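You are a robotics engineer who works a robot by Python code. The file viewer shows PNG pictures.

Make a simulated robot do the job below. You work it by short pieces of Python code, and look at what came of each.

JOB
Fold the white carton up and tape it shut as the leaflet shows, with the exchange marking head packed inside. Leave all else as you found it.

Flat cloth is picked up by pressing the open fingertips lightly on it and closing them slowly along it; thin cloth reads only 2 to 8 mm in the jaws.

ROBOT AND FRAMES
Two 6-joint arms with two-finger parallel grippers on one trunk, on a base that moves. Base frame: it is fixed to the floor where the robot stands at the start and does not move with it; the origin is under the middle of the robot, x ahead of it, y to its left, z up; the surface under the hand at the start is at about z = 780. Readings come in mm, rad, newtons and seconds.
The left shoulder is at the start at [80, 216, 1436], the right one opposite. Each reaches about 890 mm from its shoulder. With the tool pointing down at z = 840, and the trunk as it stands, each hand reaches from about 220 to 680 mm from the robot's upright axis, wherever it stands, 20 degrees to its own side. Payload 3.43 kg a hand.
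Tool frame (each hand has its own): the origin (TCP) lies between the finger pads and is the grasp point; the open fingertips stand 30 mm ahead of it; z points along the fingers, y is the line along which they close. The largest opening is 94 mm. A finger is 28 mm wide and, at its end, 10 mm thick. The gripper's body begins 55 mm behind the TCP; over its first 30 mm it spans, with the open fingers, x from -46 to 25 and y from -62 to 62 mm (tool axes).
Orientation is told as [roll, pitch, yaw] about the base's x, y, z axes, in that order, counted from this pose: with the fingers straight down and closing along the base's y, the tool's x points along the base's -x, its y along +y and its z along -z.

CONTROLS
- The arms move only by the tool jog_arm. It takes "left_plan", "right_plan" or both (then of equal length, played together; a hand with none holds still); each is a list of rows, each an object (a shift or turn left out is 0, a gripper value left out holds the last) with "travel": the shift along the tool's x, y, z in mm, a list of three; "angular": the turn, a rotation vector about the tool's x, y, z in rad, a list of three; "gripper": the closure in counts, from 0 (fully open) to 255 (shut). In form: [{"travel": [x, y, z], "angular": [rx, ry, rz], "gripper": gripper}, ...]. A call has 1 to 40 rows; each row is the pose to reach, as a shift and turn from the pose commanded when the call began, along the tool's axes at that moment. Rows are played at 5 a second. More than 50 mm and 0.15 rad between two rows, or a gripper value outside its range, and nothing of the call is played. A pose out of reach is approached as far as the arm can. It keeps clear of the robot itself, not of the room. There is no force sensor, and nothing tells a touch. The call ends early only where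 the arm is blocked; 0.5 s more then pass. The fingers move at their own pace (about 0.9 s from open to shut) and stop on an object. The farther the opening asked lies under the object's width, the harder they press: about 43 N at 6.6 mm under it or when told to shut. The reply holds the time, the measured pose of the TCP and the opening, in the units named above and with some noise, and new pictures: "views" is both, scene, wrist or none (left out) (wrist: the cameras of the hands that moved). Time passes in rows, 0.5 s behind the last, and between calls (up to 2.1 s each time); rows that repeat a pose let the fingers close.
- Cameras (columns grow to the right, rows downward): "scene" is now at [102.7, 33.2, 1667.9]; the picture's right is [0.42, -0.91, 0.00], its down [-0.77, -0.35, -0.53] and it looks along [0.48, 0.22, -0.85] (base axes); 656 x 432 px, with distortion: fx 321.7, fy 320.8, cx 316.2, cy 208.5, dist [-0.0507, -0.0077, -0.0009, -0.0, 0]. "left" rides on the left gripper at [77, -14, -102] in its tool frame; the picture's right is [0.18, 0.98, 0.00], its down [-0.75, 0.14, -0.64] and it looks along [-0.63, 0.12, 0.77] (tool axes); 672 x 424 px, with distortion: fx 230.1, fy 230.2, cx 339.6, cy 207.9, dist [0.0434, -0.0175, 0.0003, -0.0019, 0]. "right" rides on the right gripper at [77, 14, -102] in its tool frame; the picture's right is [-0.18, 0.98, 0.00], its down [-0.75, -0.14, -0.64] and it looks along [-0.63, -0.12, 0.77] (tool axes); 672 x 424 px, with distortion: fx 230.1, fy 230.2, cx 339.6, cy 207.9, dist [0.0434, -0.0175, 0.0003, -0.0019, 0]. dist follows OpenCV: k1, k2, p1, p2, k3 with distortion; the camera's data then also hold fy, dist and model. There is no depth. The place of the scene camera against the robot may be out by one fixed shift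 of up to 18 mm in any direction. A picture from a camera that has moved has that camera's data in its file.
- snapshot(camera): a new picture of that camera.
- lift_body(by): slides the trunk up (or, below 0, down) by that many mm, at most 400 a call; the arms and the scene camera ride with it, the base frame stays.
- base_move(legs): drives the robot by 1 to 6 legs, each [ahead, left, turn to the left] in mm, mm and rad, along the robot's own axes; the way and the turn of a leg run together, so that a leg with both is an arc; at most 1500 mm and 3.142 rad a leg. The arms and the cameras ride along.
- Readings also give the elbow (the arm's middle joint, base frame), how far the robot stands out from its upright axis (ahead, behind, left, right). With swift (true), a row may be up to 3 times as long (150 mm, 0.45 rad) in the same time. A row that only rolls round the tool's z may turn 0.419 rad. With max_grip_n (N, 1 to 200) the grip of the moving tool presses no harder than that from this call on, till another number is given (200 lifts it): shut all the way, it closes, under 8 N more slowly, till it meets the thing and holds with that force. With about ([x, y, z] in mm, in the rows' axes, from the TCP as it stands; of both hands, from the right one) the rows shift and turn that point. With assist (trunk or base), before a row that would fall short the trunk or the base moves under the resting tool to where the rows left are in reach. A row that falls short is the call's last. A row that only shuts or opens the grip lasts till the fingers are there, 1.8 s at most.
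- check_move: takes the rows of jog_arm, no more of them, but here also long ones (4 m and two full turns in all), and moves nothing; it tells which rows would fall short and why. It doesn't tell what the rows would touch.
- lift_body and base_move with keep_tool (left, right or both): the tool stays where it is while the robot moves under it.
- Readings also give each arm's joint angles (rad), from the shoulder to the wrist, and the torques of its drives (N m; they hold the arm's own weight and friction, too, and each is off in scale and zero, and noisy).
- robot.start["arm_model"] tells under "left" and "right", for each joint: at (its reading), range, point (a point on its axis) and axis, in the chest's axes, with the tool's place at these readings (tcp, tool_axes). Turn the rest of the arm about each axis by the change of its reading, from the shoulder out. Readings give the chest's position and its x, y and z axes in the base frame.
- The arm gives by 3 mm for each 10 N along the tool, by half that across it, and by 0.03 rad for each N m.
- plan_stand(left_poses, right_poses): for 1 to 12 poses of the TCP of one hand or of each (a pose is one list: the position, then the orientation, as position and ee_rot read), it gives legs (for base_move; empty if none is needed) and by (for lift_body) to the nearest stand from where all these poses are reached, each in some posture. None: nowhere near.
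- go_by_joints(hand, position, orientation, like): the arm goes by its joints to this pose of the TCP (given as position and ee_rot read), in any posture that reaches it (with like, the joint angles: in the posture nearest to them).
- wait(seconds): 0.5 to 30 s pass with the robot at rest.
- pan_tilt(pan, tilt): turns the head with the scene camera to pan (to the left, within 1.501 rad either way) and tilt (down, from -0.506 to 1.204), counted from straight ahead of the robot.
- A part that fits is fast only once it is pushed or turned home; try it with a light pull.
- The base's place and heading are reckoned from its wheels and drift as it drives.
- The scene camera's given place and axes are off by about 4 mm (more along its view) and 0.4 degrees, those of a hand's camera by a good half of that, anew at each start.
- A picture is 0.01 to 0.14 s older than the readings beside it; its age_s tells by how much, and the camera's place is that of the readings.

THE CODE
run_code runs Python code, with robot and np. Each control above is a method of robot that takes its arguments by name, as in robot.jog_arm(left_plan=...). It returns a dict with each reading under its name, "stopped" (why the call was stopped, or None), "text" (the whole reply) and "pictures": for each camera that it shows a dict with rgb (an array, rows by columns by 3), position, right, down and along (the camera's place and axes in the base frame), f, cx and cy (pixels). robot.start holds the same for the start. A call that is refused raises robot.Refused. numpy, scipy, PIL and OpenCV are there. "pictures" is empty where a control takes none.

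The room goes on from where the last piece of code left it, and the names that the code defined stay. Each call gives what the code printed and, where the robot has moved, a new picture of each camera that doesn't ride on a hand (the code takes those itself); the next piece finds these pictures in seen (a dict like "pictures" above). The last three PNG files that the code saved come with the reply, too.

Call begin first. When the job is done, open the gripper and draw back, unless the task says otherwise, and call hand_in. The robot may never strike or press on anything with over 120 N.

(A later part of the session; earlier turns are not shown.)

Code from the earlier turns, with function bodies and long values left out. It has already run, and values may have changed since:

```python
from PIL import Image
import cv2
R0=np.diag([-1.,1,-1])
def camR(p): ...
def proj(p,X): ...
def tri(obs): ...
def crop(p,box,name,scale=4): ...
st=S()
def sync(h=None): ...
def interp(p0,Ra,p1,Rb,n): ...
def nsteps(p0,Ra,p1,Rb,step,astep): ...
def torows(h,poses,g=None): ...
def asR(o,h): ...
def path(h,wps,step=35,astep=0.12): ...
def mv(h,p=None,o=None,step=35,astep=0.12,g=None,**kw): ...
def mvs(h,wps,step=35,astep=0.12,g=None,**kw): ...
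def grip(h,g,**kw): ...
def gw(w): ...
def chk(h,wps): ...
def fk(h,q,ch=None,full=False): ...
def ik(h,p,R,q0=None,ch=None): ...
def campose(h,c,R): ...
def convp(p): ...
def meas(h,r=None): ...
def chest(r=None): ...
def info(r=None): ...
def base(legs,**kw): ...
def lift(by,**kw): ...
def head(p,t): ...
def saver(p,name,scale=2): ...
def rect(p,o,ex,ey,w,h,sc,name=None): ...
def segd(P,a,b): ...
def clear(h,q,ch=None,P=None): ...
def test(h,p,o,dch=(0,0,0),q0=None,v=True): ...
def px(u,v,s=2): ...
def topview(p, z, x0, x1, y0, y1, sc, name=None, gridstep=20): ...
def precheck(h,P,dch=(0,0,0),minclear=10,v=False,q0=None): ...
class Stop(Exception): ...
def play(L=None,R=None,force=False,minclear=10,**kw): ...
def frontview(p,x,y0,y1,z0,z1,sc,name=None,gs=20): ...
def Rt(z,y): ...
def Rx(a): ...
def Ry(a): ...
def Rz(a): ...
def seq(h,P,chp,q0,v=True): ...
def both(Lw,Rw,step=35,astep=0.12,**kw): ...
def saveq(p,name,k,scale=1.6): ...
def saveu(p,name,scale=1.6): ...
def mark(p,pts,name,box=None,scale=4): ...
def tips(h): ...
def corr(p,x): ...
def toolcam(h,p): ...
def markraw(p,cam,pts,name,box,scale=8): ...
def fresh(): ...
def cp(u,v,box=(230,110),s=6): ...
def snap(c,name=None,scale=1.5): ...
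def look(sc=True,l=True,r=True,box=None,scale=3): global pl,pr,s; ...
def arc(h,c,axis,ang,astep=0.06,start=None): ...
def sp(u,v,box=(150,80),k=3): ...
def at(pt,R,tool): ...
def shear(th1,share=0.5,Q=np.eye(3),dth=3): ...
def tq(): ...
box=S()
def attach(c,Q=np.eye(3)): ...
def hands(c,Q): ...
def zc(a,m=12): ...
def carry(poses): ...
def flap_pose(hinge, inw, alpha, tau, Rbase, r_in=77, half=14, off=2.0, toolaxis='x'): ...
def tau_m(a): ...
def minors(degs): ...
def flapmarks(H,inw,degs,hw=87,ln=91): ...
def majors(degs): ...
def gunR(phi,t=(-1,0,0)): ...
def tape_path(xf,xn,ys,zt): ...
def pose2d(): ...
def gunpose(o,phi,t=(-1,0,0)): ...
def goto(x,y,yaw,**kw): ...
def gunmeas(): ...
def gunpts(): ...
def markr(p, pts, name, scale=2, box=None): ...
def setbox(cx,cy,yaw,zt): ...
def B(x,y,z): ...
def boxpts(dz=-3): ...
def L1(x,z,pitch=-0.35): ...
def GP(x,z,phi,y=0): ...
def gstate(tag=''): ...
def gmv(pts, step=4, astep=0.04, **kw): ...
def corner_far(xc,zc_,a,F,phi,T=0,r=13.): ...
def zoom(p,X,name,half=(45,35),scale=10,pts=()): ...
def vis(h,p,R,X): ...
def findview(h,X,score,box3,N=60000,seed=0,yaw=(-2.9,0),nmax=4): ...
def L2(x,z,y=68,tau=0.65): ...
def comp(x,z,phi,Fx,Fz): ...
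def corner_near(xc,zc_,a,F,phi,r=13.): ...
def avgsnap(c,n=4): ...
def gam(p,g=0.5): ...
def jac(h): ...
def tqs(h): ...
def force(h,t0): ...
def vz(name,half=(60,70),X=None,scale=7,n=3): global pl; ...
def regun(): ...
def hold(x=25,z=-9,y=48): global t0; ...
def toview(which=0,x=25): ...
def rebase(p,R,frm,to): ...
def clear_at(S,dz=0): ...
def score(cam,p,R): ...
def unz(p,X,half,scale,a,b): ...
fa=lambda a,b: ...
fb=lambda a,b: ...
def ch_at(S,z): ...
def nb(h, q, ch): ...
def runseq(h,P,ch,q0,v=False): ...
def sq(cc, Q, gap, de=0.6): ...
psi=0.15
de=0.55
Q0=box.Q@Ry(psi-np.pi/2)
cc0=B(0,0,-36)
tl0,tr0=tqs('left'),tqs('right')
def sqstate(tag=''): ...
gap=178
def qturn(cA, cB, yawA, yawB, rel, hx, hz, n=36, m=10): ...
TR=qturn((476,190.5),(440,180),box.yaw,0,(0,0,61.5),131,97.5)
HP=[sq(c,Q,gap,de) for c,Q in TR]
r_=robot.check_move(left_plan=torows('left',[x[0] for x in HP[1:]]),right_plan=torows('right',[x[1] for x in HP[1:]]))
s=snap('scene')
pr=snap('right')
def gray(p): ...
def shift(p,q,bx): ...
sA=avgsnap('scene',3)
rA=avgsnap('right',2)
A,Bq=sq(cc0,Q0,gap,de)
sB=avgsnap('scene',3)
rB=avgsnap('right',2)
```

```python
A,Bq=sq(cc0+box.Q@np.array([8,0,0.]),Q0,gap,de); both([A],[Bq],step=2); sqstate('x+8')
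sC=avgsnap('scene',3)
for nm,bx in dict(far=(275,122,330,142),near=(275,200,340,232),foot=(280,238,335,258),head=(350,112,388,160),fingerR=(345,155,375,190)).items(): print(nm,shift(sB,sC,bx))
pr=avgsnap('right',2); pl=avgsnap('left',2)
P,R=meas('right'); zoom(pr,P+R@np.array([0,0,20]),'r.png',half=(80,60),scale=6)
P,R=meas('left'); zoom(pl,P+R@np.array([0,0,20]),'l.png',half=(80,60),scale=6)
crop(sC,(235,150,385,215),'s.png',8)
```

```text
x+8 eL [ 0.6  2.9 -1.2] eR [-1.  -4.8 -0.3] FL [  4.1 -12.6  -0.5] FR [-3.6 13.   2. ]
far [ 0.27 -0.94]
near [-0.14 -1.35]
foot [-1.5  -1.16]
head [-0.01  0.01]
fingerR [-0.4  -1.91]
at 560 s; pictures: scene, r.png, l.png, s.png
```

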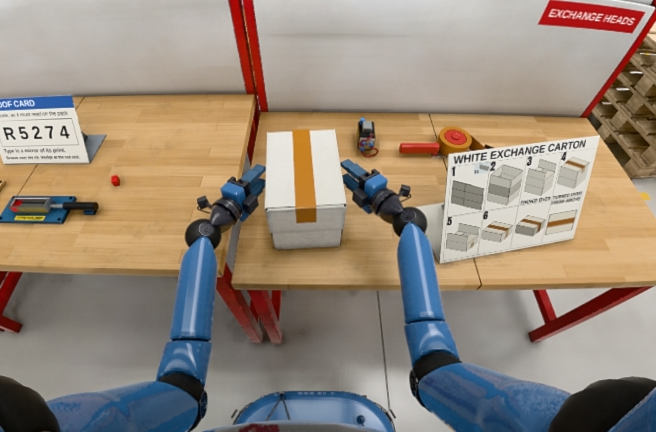

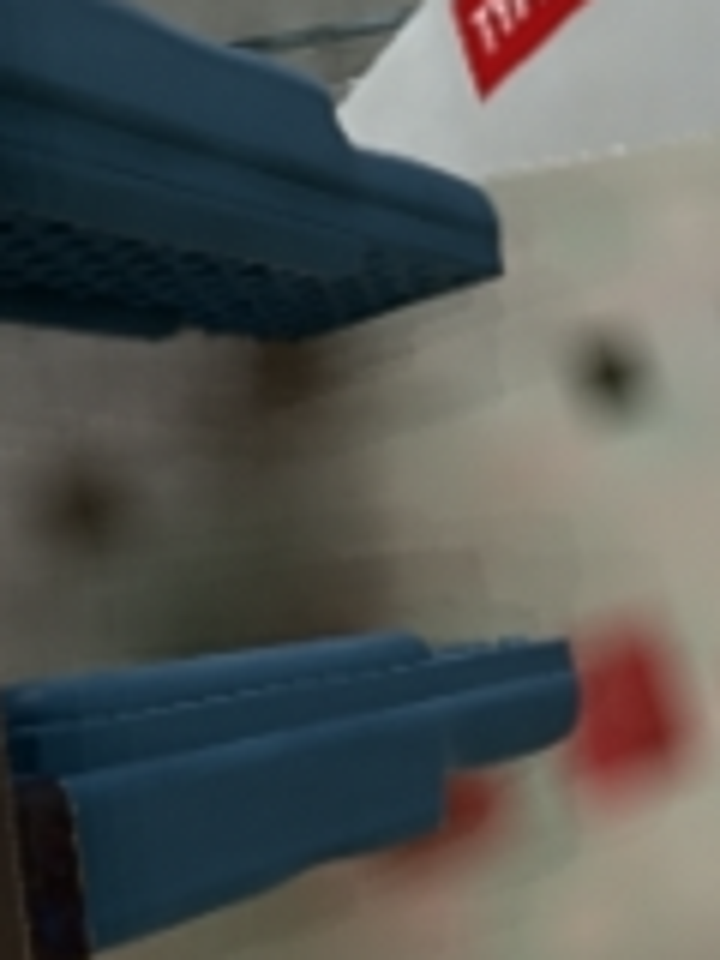

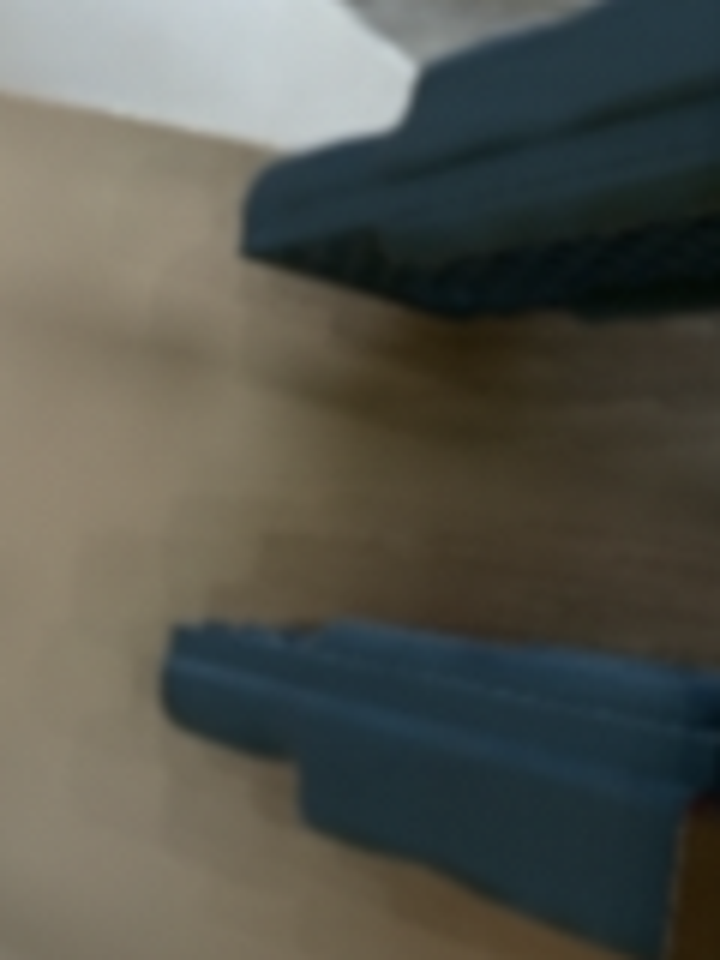

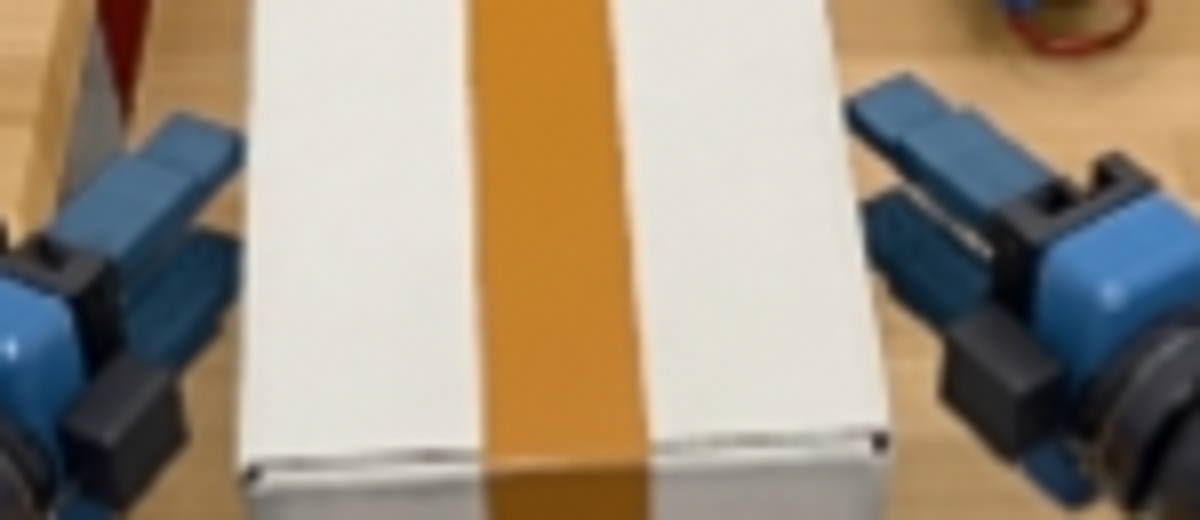

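```python
A,Bq=sq(cc0+box.Q@np.array([8,0,0.]),Q0,185+30,de); both([A],[Bq],step=3)
def cg(cc,Q,gap,de=0.7,op=94):
    RL=Q@Rx(-de)@R0; RR=Q@Rx(de)@R0
    return (at(cc+Q@np.array([0,gap/2,0]),RL,(0,op/2,30)),RL),(at(cc-Q@np.array([0,gap/2,0]),RR,(0,-op/2,30)),RR)
psi=0.0
for S in [(-190,165,0),(-140,165,0),(-90,165,0)]:
  for cz in (1400,1450,1495):
        TR=qturn((481,191),(440,180),box.yaw,0,(-85,0,52),131,97.5,n=9)
        P=[cg(c,Q,185) for c,Q in TR][::-1]
        print(S,cz,runseq('left',[x[0] for x in P],ch_at(S,cz),[0,0.5,0,1.2,0.5,-1.5,0]),runseq('right',[x[1] for x in P],ch_at(S,cz),[0,0.5,0,1.2,0.5,-1.5,0]))
S=(-140,165,0);cz=1450
runseq('left',[x[0] for x in P],ch_at(S,cz),[0,0.5,0,1.2,0.5,-1.5,0],True);runseq('right',[x[1] for x in P],ch_at(S,cz),[0,0.5,0,1.2,0.5,-1.5,0],True)
```

```text
(-190, 165, 0) 1400 {'e': 0.0, 'm': 0.23, 'leaf': 330.0, 'nb': 39.0, 'j': 0.68, 'q4': 1.02} {'e': 0.0, 'm': 0.26, 'leaf': 138.0, 'nb': 251.0, 'j': 0.59, 'q4': 1.02}
(-190, 165, 0) 1450 {'e': 0.0, 'm': 0.33, 'leaf': 330.0, 'nb': 39.0, 'j': 0.68, 'q4': 0.89} {'e': 0.0, 'm': 0.37, 'leaf': 138.0, 'nb': 251.0, 'j': 0.59, 'q4': 0.88}
(-190, 165, 0) 1495 {'e': 0.0, 'm': 0.43, 'leaf': 330.0, 'nb': 39.0, 'j': 0.64, 'q4': 0.7} {'e': 0.0, 'm': 0.46, 'leaf': 138.0, 'nb': 251.0, 'j': 0.59, 'q4': 0.7}
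(-140, 165, 0) 1400 {'e': 0.0, 'm': 0.13, 'leaf': 330.0, 'nb': 39.0, 'j': 0.68, 'q4': 1.32} {'e': 0.0, 'm': 0.17, 'leaf': 134.0, 'nb': 251.0, 'j': 0.59, 'q4': 1.32}
(-140, 165, 0) 1450 {'e': 0.0, 'm': 0.24, 'leaf': 330.0, 'nb': 39.0, 'j': 0.66, 'q4': 1.22} {'e': 0.0, 'm': 0.27, 'leaf': 138.0, 'nb': 251.0, 'j': 0.59, 'q4': 1.22}
(-140, 165, 0) 1495 {'e': 0.0, 'm': 0.34, 'leaf': 330.0, 'nb': 39.0, 'j': 0.63, 'q4': 1.1} {'e': 0.0, 'm': 0.37, 'leaf': 138.0, 'nb': 251.0, 'j': 0.58, 'q4': 1.1}
(-90, 165, 0) 1400 {'e': 0.0, 'm': 0.06, 'leaf': 330.0, 'nb': 39.0, 'j': 0.68, 'q4': 1.57} {'e': 0.0, 'm': 0.1, 'leaf': 126.0, 'nb': 251.0, 'j': 0.59, 'q4': 1.56}
(-90, 165, 0) 1450 {'e': 0.0, 'm': 0.16, 'leaf': 330.0, 'nb': 39.0, 'j': 0.65, 'q4': 1.47} {'e': 0.0, 'm': 0.2, 'leaf': 136.0, 'nb': 251.0, 'j': 0.58, 'q4': 1.47}
(-90, 165, 0) 1495 {'e': 0.0, 'm': 0.26, 'leaf': 330.0, 'nb': 39.0, 'j': 0.64, 'q4': 1.31} {'e': 0.0, 'm': 0.29, 'leaf': 138.0, 'nb': 251.0, 'j': 0.58, 'q4': 1.25}
l [ 492.  256. 1059.] [ 0.01  0.6   0.    1.22  0.72 -1.77  0.15] 0.0 [ 175.  384. 1172.] 330 (208, 249)
l [ 471.  257. 1081.] [ 0.02  0.47  0.    1.51  0.72 -1.75  0.15] 0.0 [ 136.  384. 1144.] 330 (225, 269)
l [ 449.  258. 1094.] [ 0.02  0.34  0.    1.73  0.71 -1.69  0.1 ] 0.0 [  97.  384. 1122.] 331 (233, 281)
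l [ 428.  259. 1098.] [ 0.02  0.22  0.    1.89  0.7  -1.57  0.01] 0.0 [  53.  383. 1104.] 332 (233, 285)
l [ 407.  259. 1092.] [ 0.02  0.08  0.    1.99  0.7  -1.41 -0.12] 0.0 [   5.  382. 1092.] 333 (223, 280)
l [ 387.  259. 1078.] [ 0.02 -0.06  0.    2.04  0.74 -1.2  -0.29] 0.0 [ -45.  381. 1086.] 334 (193, 267)
l [ 370.  258. 1054.] [ 0.01 -0.18  0.    2.01  0.84 -0.96 -0.54] 0.0 [ -89.  380. 1087.] 335 (151, 223)
l [ 355.  257. 1023.] [-0.   -0.26  0.    1.91  1.09 -0.74 -0.92] 0.0 [-119.  381. 1091.] 338 (103, 173)
l [344. 257. 984.] [-0.01 -0.29  0.    1.72  1.54 -0.62 -1.51] 0.0 [-128.  381. 1092.] 340 (56, 118)
l [337. 256. 940.] [-0.02 -0.24  0.    1.44  2.06 -0.69 -2.18] 0.0 [-112.  382. 1090.] 343 (39, 59)
r [ 492.  104. 1059.] [-0.04  0.6   0.    1.22  0.71 -1.74  0.19] 0.0 [ 175.  -41. 1173.] 138 (306, 249)
r [ 472.  106. 1081.] [-0.05  0.48  0.    1.49  0.7  -1.72  0.17] 0.0 [ 140.  -41. 1146.] 148 (318, 269)
r [ 452.  107. 1094.] [-0.05  0.36  0.    1.69  0.69 -1.66  0.11] 0.0 [ 103.  -42. 1125.] 155 (324, 281)
r [ 432.  107. 1098.] [-0.06  0.24  0.    1.85  0.68 -1.55  0.02] 0.0 [  63.  -44. 1108.] 160 (326, 285)
r [ 412.  107. 1092.] [-0.06  0.12  0.    1.95  0.7  -1.4  -0.12] 0.0 [  19.  -46. 1095.] 163 (322, 280)
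r [ 394.  107. 1078.] [-0.06 -0.01  0.    1.98  0.75 -1.21 -0.3 ] 0.0 [ -27.  -49. 1087.] 164 (312, 267)
r [ 378.  107. 1054.] [-0.06 -0.12  0.    1.95  0.87 -0.99 -0.57] 0.0 [ -67.  -51. 1086.] 166 (298, 223)
r [ 365.  106. 1023.] [-0.06 -0.19  0.    1.84  1.11 -0.81 -0.96] 0.0 [ -93.  -53. 1087.] 165 (282, 173)
r [355. 105. 984.] [-0.05 -0.21  0.    1.65  1.51 -0.72 -1.5 ] 0.0 [-100.  -53. 1088.] 158 (265, 118)
r [349. 105. 940.] [-0.04 -0.16  0.    1.37  1.94 -0.8  -2.08] 0.0 [ -81.  -52. 1086.] 143 (251, 59)
at 562 s; pictures: scene
```

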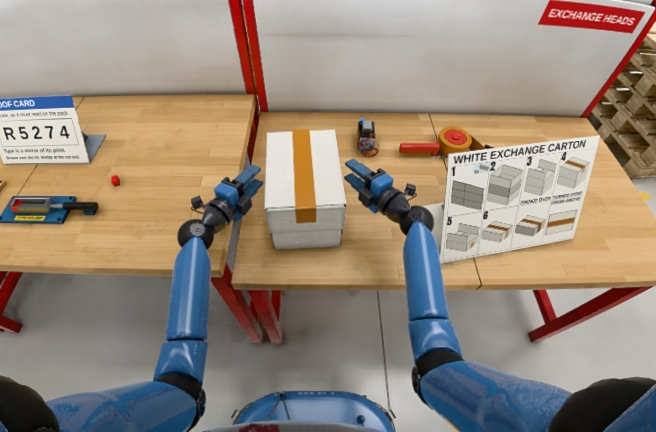

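```python
lift(105)
setbox(481,191,np.radians(4.5),975)
Qc=box.Q@Ry(-np.pi/2); op=84; dg=0.7
ccg=B(-131+46,0,-45)
A,Bq=cg(ccg+box.Q@np.array([-75,0,80.]),Qc,185+60,dg,op)
both([A],[Bq],step=30,astep=0.1,gl=gw(op),gr=gw(op)); info()
A,Bq=cg(ccg+box.Q@np.array([-70,0,0.]),Qc,185+30,dg,op); both([A],[Bq],step=20); fresh(); info()
look(box=(200,110,420,300),scale=4)
topview(s,974,300,660,50,330,2.5,'t.png')
```

```text
l [ 454.9  323.5 1045.8] [ 1.437 -0.077 -2.038] w 36.1 q [ 0.09  0.09  0.    1.6   1.16 -0.62 -2.66] err [0. 0. 0.] [0. 0. 0.]
r [ 477.7   54.6 1046.1] [-1.445 -0.075  2.194] w 36.4 q [ 0.04  0.19  0.    1.46  1.27 -0.7  -2.78] err [0. 0. 0.] [0. 0. 0.]
t 563.9 stopped None chest [-193.  166. 1429.] hd 0.006
l [ 265.   283.5 1009.4] [ 0.416 -1.565 -1.037] w 83.8 q [ 0.1  -0.39  0.    1.85  1.68 -0.72 -1.72] err [ 1.9 -0.4 -0.6] [0.005 0.003 0.   ]
r [ 278.1   66.1 1010.6] [-2.115 -1.57   2.893] w 83.4 q [ 0.12 -0.29  0.    1.78  1.63 -0.9  -1.67] err [-2.1  1.   0.6] [-0.    -0.001 -0.   ]
t 567.4 stopped None chest [-193.  166. 1429.] hd 0.006
l [268.9 268.7 928.4] [ 0.705 -1.566 -1.325] w 83.8 q [ 0.03 -0.3   0.    1.52  1.98 -0.72 -2.1 ] err [-0.3 -0.6 -1.6] [0.005 0.001 0.001]
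r [281.8  78.8 929.2] [-1.922 -1.569  2.703] w 83.4 q [ 0.06 -0.21  0.    1.46  1.86 -0.88 -2.  ] err [-2.2 -1.7 -0.8] [-0.001 -0.002  0.002]
t 569.6 stopped None chest [-193.  166. 1430.] hd 0.006
at 570 s; pictures: scene, r.png, s.png, t.png
```

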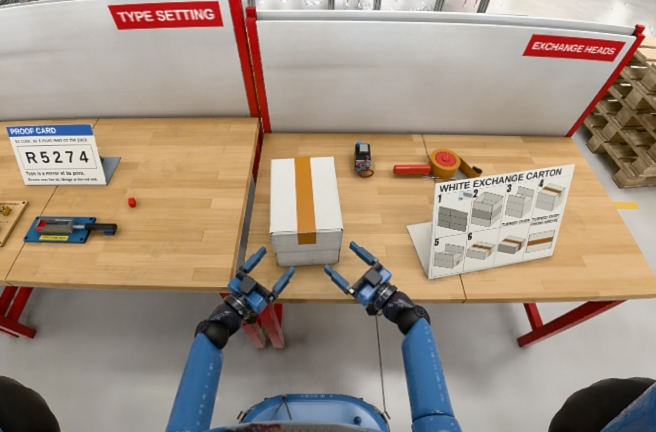

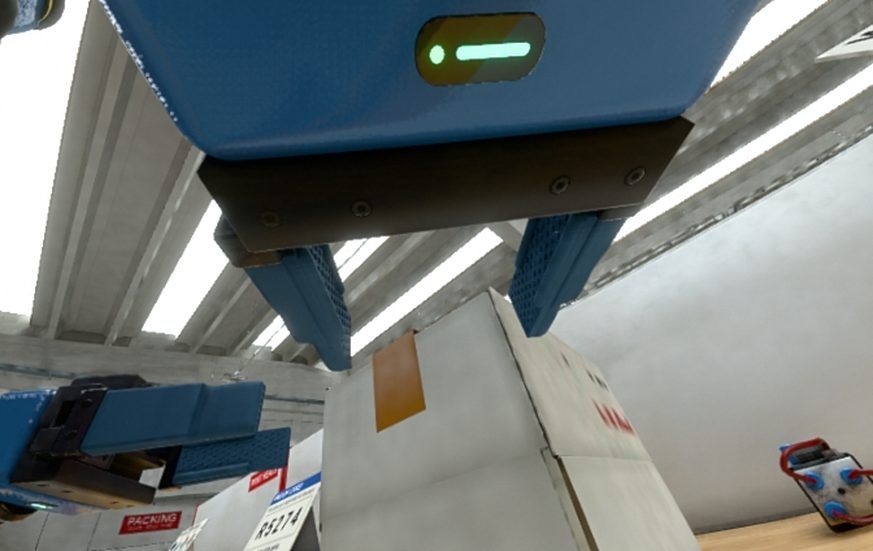

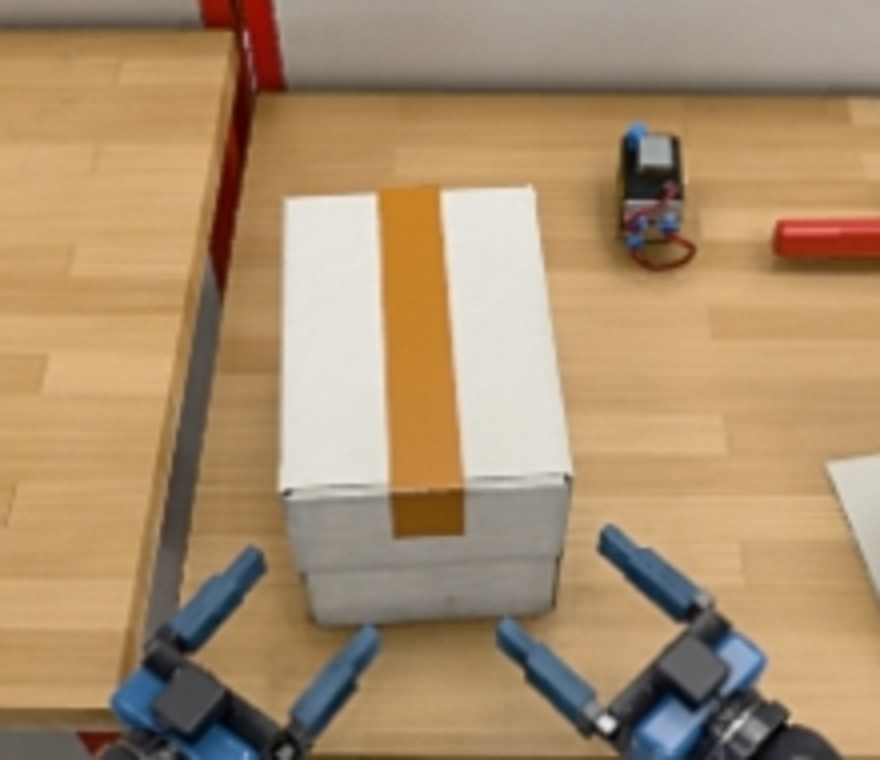

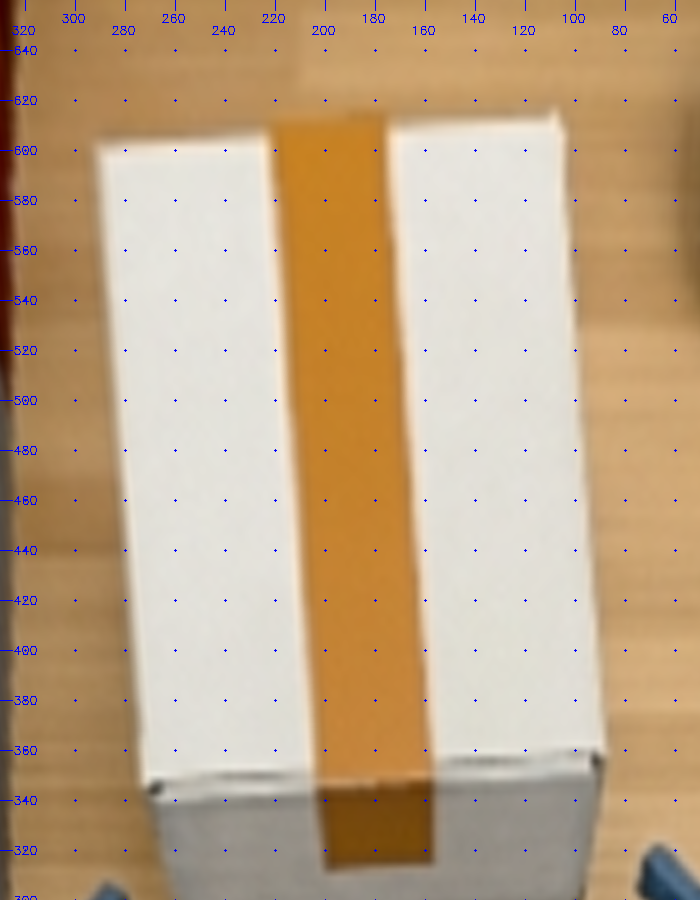

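```python
setbox(480.5,190,np.radians(4.1),975); Qc=box.Q@Ry(-np.pi/2); ccg=B(-131+44,0,-45)
A,Bq=cg(ccg,Qc,185+20,dg,op); both([A],[Bq],step=12); fresh()
tl0,tr0=tqs('left'),tqs('right')
for gap in (192,186,182,178,175,172):
    A,Bq=cg(ccg,Qc,gap,dg,op); both([A],[Bq],step=2); sqstate(gap)
    if force('right',tr0)[1]-force('left',tl0)[1]>19: break
sB=avgsnap('scene',3)
A,Bq=cg(ccg+[0,0,10],Qc,gap,dg,op); both([A],[Bq],step=3); sqstate('up')
sC=avgsnap('scene',3)
for nm,bx in dict(far=(268,150,340,170),near=(285,226,330,250),foot=(285,256,335,270),head=(345,136,380,182)).items(): print(nm,shift(sB,sC,bx))
crop(sC,(200,110,420,300),'s.png',4)
```

```text
192 eL [-0.2  0.  -1.2] eR [-0.7 -0.2  1.8] FL [ 0.1  0.2 -0.3] FR [-0.4  0.9  0.1]
186 eL [ 0.1  0.2 -0.2] eR [-1.1 -1.1 -0.2] FL [ 2.  -3.2 -1.7] FR [-1.6  2.8  1.5]
182 eL [0.5 1.  0.8] eR [-1.7 -1.6  0.8] FL [ 1.2 -7.9 -0. ] FR [-3.2  6.6  1.9]
178 eL [-0.4  3.   0.2] eR [-1.4 -3.2  0.7] FL [  0.6 -10.9   0.2] FR [-2.  11.3 -1. ]
up eL [-0.9  4.4 -0.7] eR [-1.2 -2.6 -0.9] FL [  1.8 -12.   -0.4] FR [-1.3 11.5  1.1]
far [-0.53 -0.41]
near [ 0.03 -2.59]
foot [ 0.52 -0.03]
head [ 0.05 -0.06]
at 578 s; pictures: scene, s.png
```

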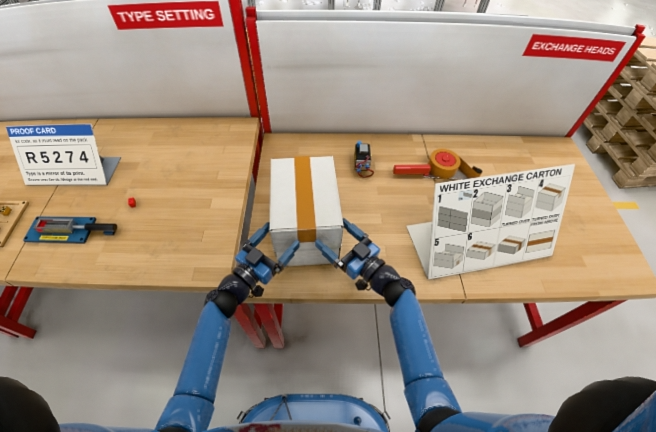

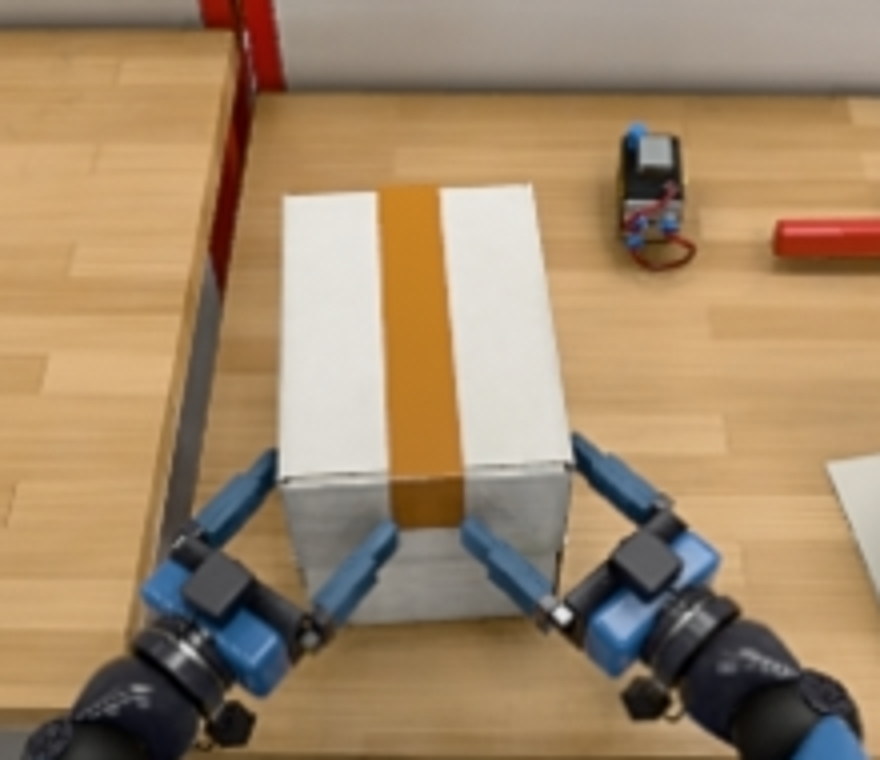

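```python
gap=177
def Ppose(th,x,y,z,yaw): return cg(np.array([x,y,z],float),Rz(yaw)@Ry(np.radians(th)-np.pi/2),gap,dg,op)
hh=lambda th: 218*np.sin(np.radians(th))+150*np.cos(np.radians(th))
def ph1(th):
    t=th/70.; return Ppose(th,ccg[0]+(425-ccg[0])*t,ccg[1]+(180-ccg[1])*t,780+3+hh(min(th,55.5)),box.yaw*(1-t))
HP=[ph1(th) for th in np.arange(2.5,70.1,2.5)]
print(precheck('left',[x[0] for x in HP],v=True),precheck('right',[x[1] for x in HP],v=True))
r_=robot.check_move(left_plan=torows('left',[x[0] for x in HP]),right_plan=torows('right',[x[1] for x in HP])); print(r_['text'][:600])
assert 'every row' in r_['text']
HP=[ph1(th) for th in np.arange(2.5,35.1,1.5)]
play(L=[x[0] for x in HP],R=[x[1] for x in HP]); sqstate('35')
look(box=(200,90,420,300),scale=4)
```

```text
left ok True margin 0.28 leaflet 330 max joint step 0.17 qend [ 0.01  0.4   0.    1.71  0.71 -1.72  0.11]
right ok True margin 0.32 leaflet 147 max joint step 0.15 qend [-0.04  0.4   0.    1.71  0.69 -1.69  0.15]
True True
every row is in reach
35 eL [-0.1  4.2 -2. ] eR [-1.1 -3.8 -1. ] FL [  7.3 -12.7   1. ] FR [ 3.2 14.1  0.8]
at 584 s; pictures: scene, l.png, r.png, s.png
```

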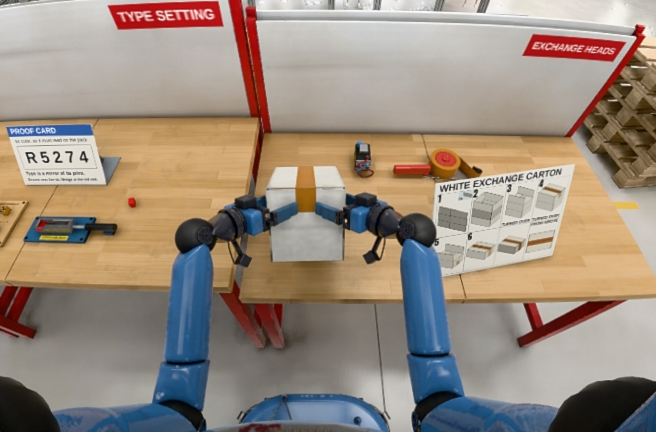

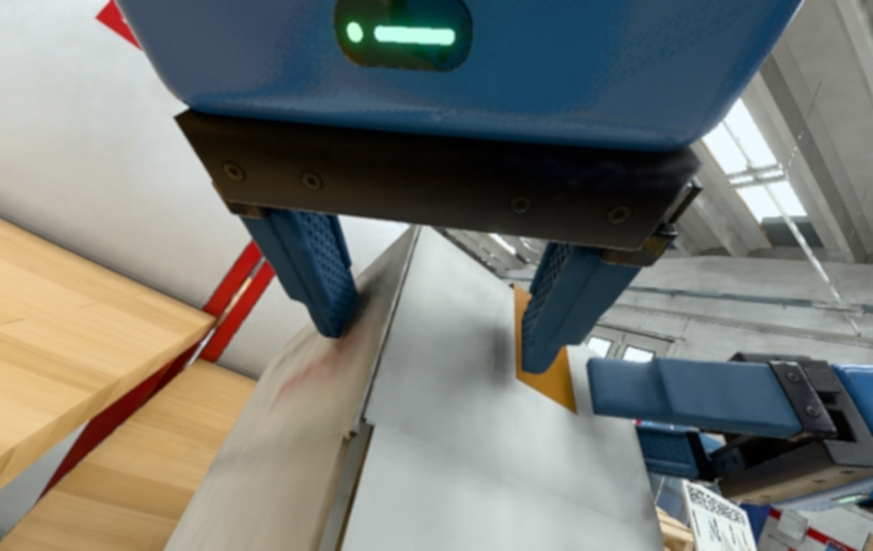

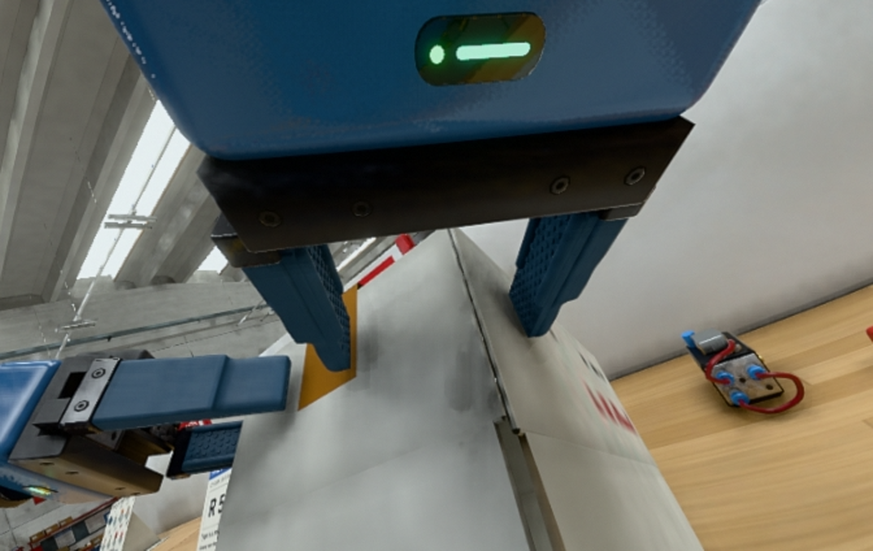

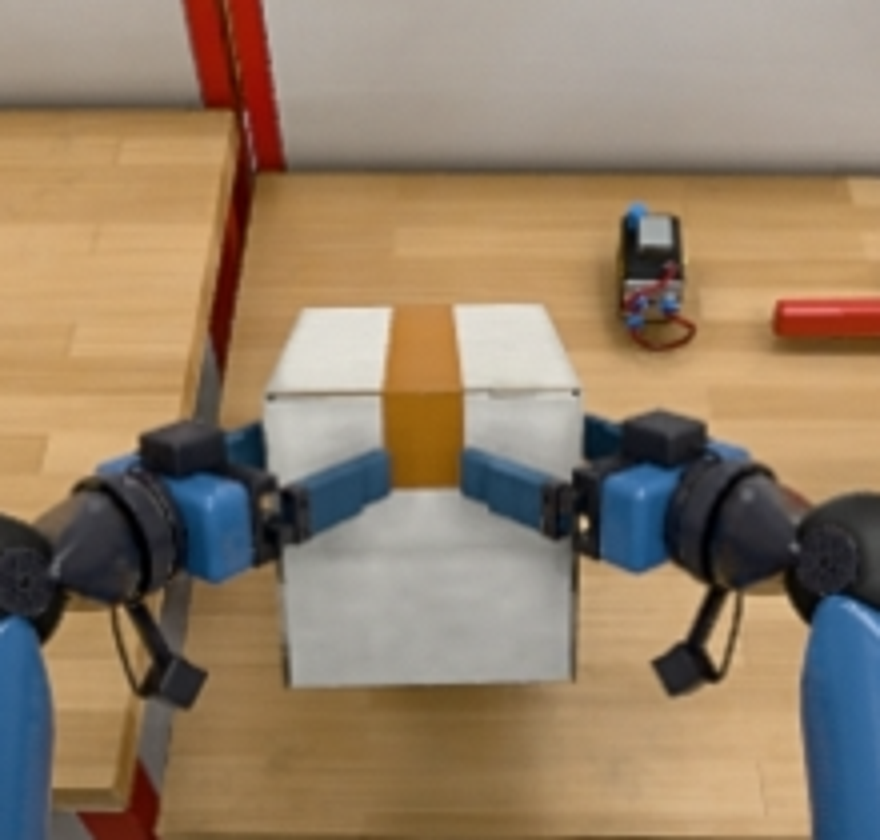

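```python
HP=[ph1(th) for th in np.arange(35.5,70.1,1.5)]
play(L=[x[0] for x in HP],R=[x[1] for x in HP]); sqstate('70')
def tubepts(Pc,th,yaw=0,rel=(-87,0,52.5)):
    Qb=Rz(yaw)@Ry(np.radians(th)); c=np.array(Pc,float)-Qb@np.array(rel)
    return [c+Qb@np.array([x,y,z]) for x in(-131,131) for y in(-92.5,92.5) for z in(-97.5,-5,97.5)]
Pc=np.array([425,180,783+hh(55.5)])
s=avgsnap('scene',2); mark(s,tubepts(Pc,70),'s.png',(200,90,420,320),4)
pr=snap('right'); markr(pr,tubepts(Pc,70),'r.png',1.5)
```

```text
70 eL [ 0.7  3.6 -0.9] eR [-1.7 -4.3 -1.3] FL [ 18.8 -14.3   2.7] FR [14.3 15.7  3.1]
at 589 s; pictures: scene, s.png, r.png
```

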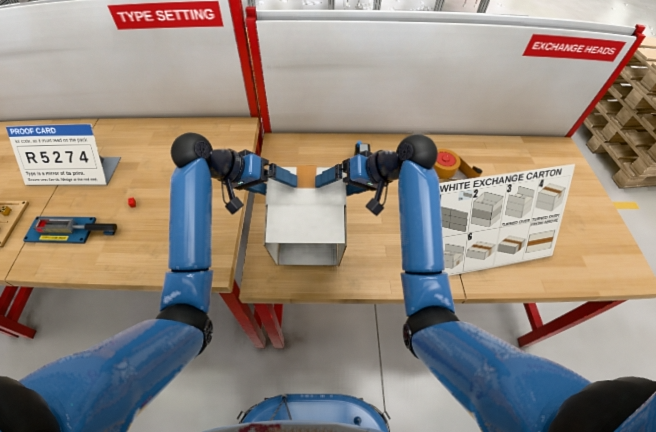

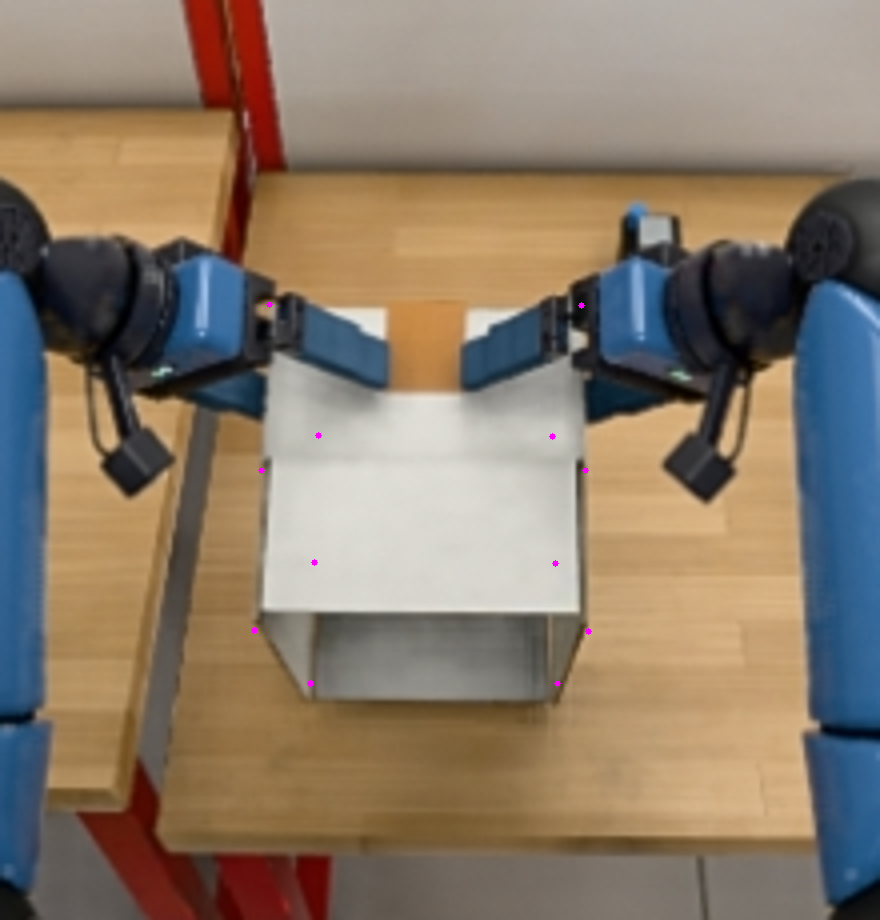

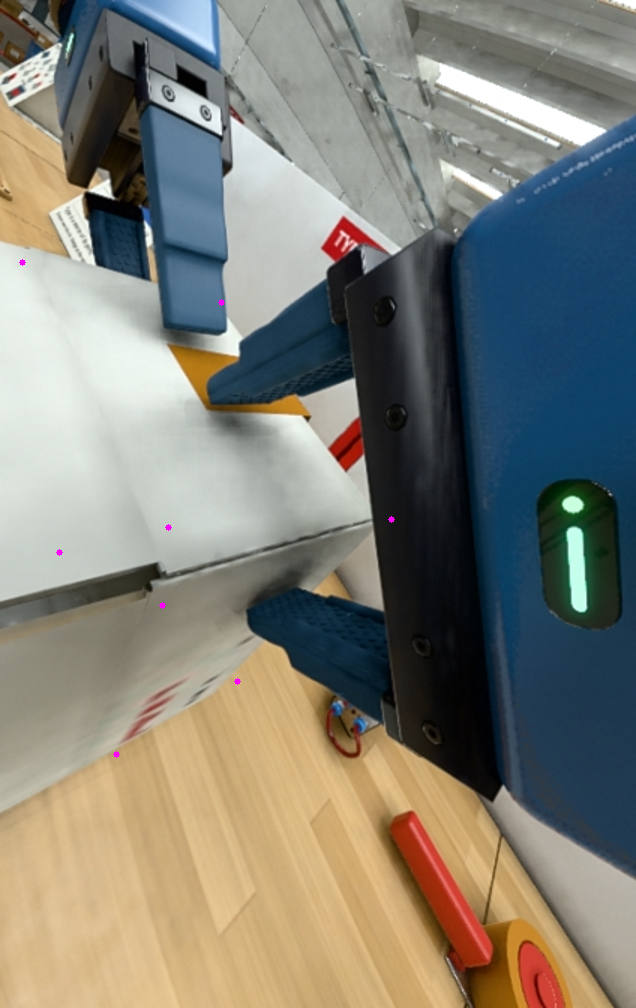

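```python
mark(s,tubepts(Pc,75),'s0.png',(200,90,420,320),4)
th0=75.; fx=425+218*np.cos(np.radians(th0))-150*np.sin(np.radians(th0))
HP=[Ppose(70+5*t,425,180,Pc[2]+(780+hh(th0)-Pc[2])*t,0) for t in np.linspace(0.2,1,5)]
HP+=[Ppose(th,fx-218*np.cos(np.radians(th))+150*np.sin(np.radians(th)),180,780+hh(th)+1,0) for th in np.arange(76,90.1,1)]
play(L=[x[0] for x in HP],R=[x[1] for x in HP]); sqstate('90')
Pc=np.array([fx+150,180,999.])
s=avgsnap('scene',2); mark(s,tubepts(Pc,90),'s.png',(200,90,420,320),4)
pr=snap('right'); markr(pr,tubepts(Pc,90),'r.png',1.5)
```

```text
90 eL [0.1 3.5 1.5] eR [-1.3 -4.8  1.2] FL [11.7 -9.8  8.8] FR [11.9 11.7  8.7]
at 594 s; pictures: scene, s0.png, s.png, r.png
```

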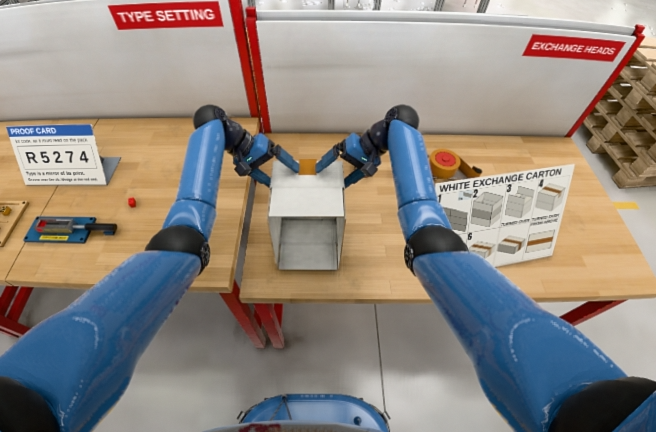

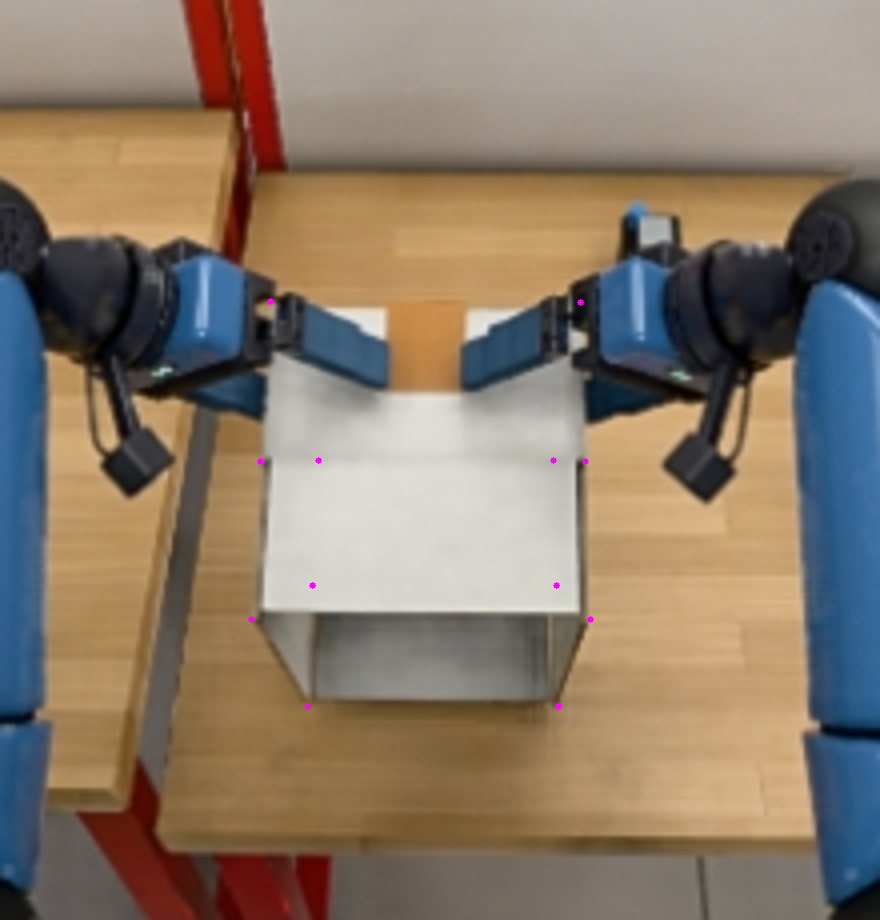

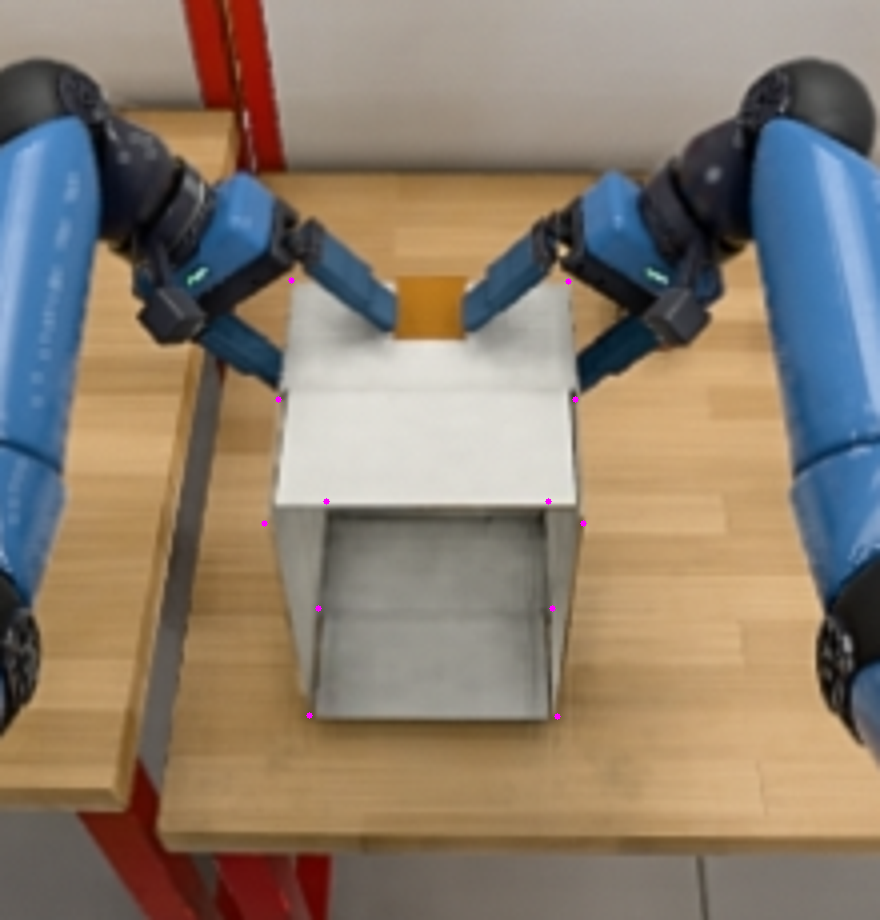

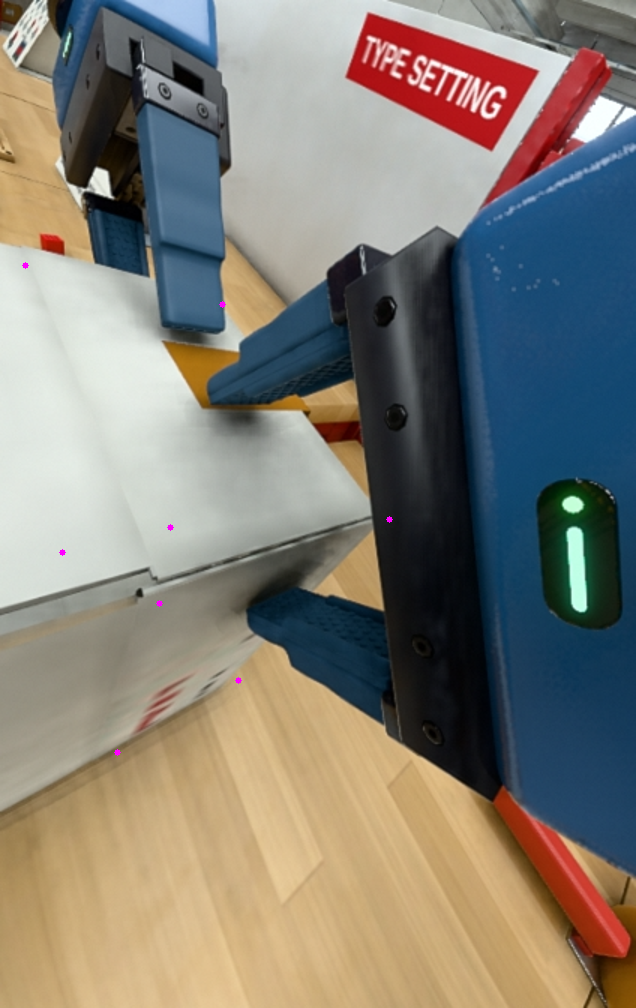

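```python
A,Bq=cg(Pc,np.eye(3),185+8,dg,op); both([A],[Bq],step=1.5)
A,Bq=cg(Pc+[0,0,6],np.eye(3),185+40,dg,op); both([A],[Bq],step=5)
A,Bq=cg(Pc+[-60,0,60],Ry(-0.4),185+160,dg,op); both([A],[Bq],step=20,astep=0.08)
s=avgsnap('scene',3); mark(s,tubepts(Pc,90),'s.png',(220,130,400,300),5)
pr=snap('right'); markr(pr,tubepts(Pc,90),'r.png',1.5)
pl=snap('left'); markr(pl,tubepts(Pc,90),'l.png',1.5)
```

```text
at 599 s; pictures: scene, s.png, r.png, l.png
```

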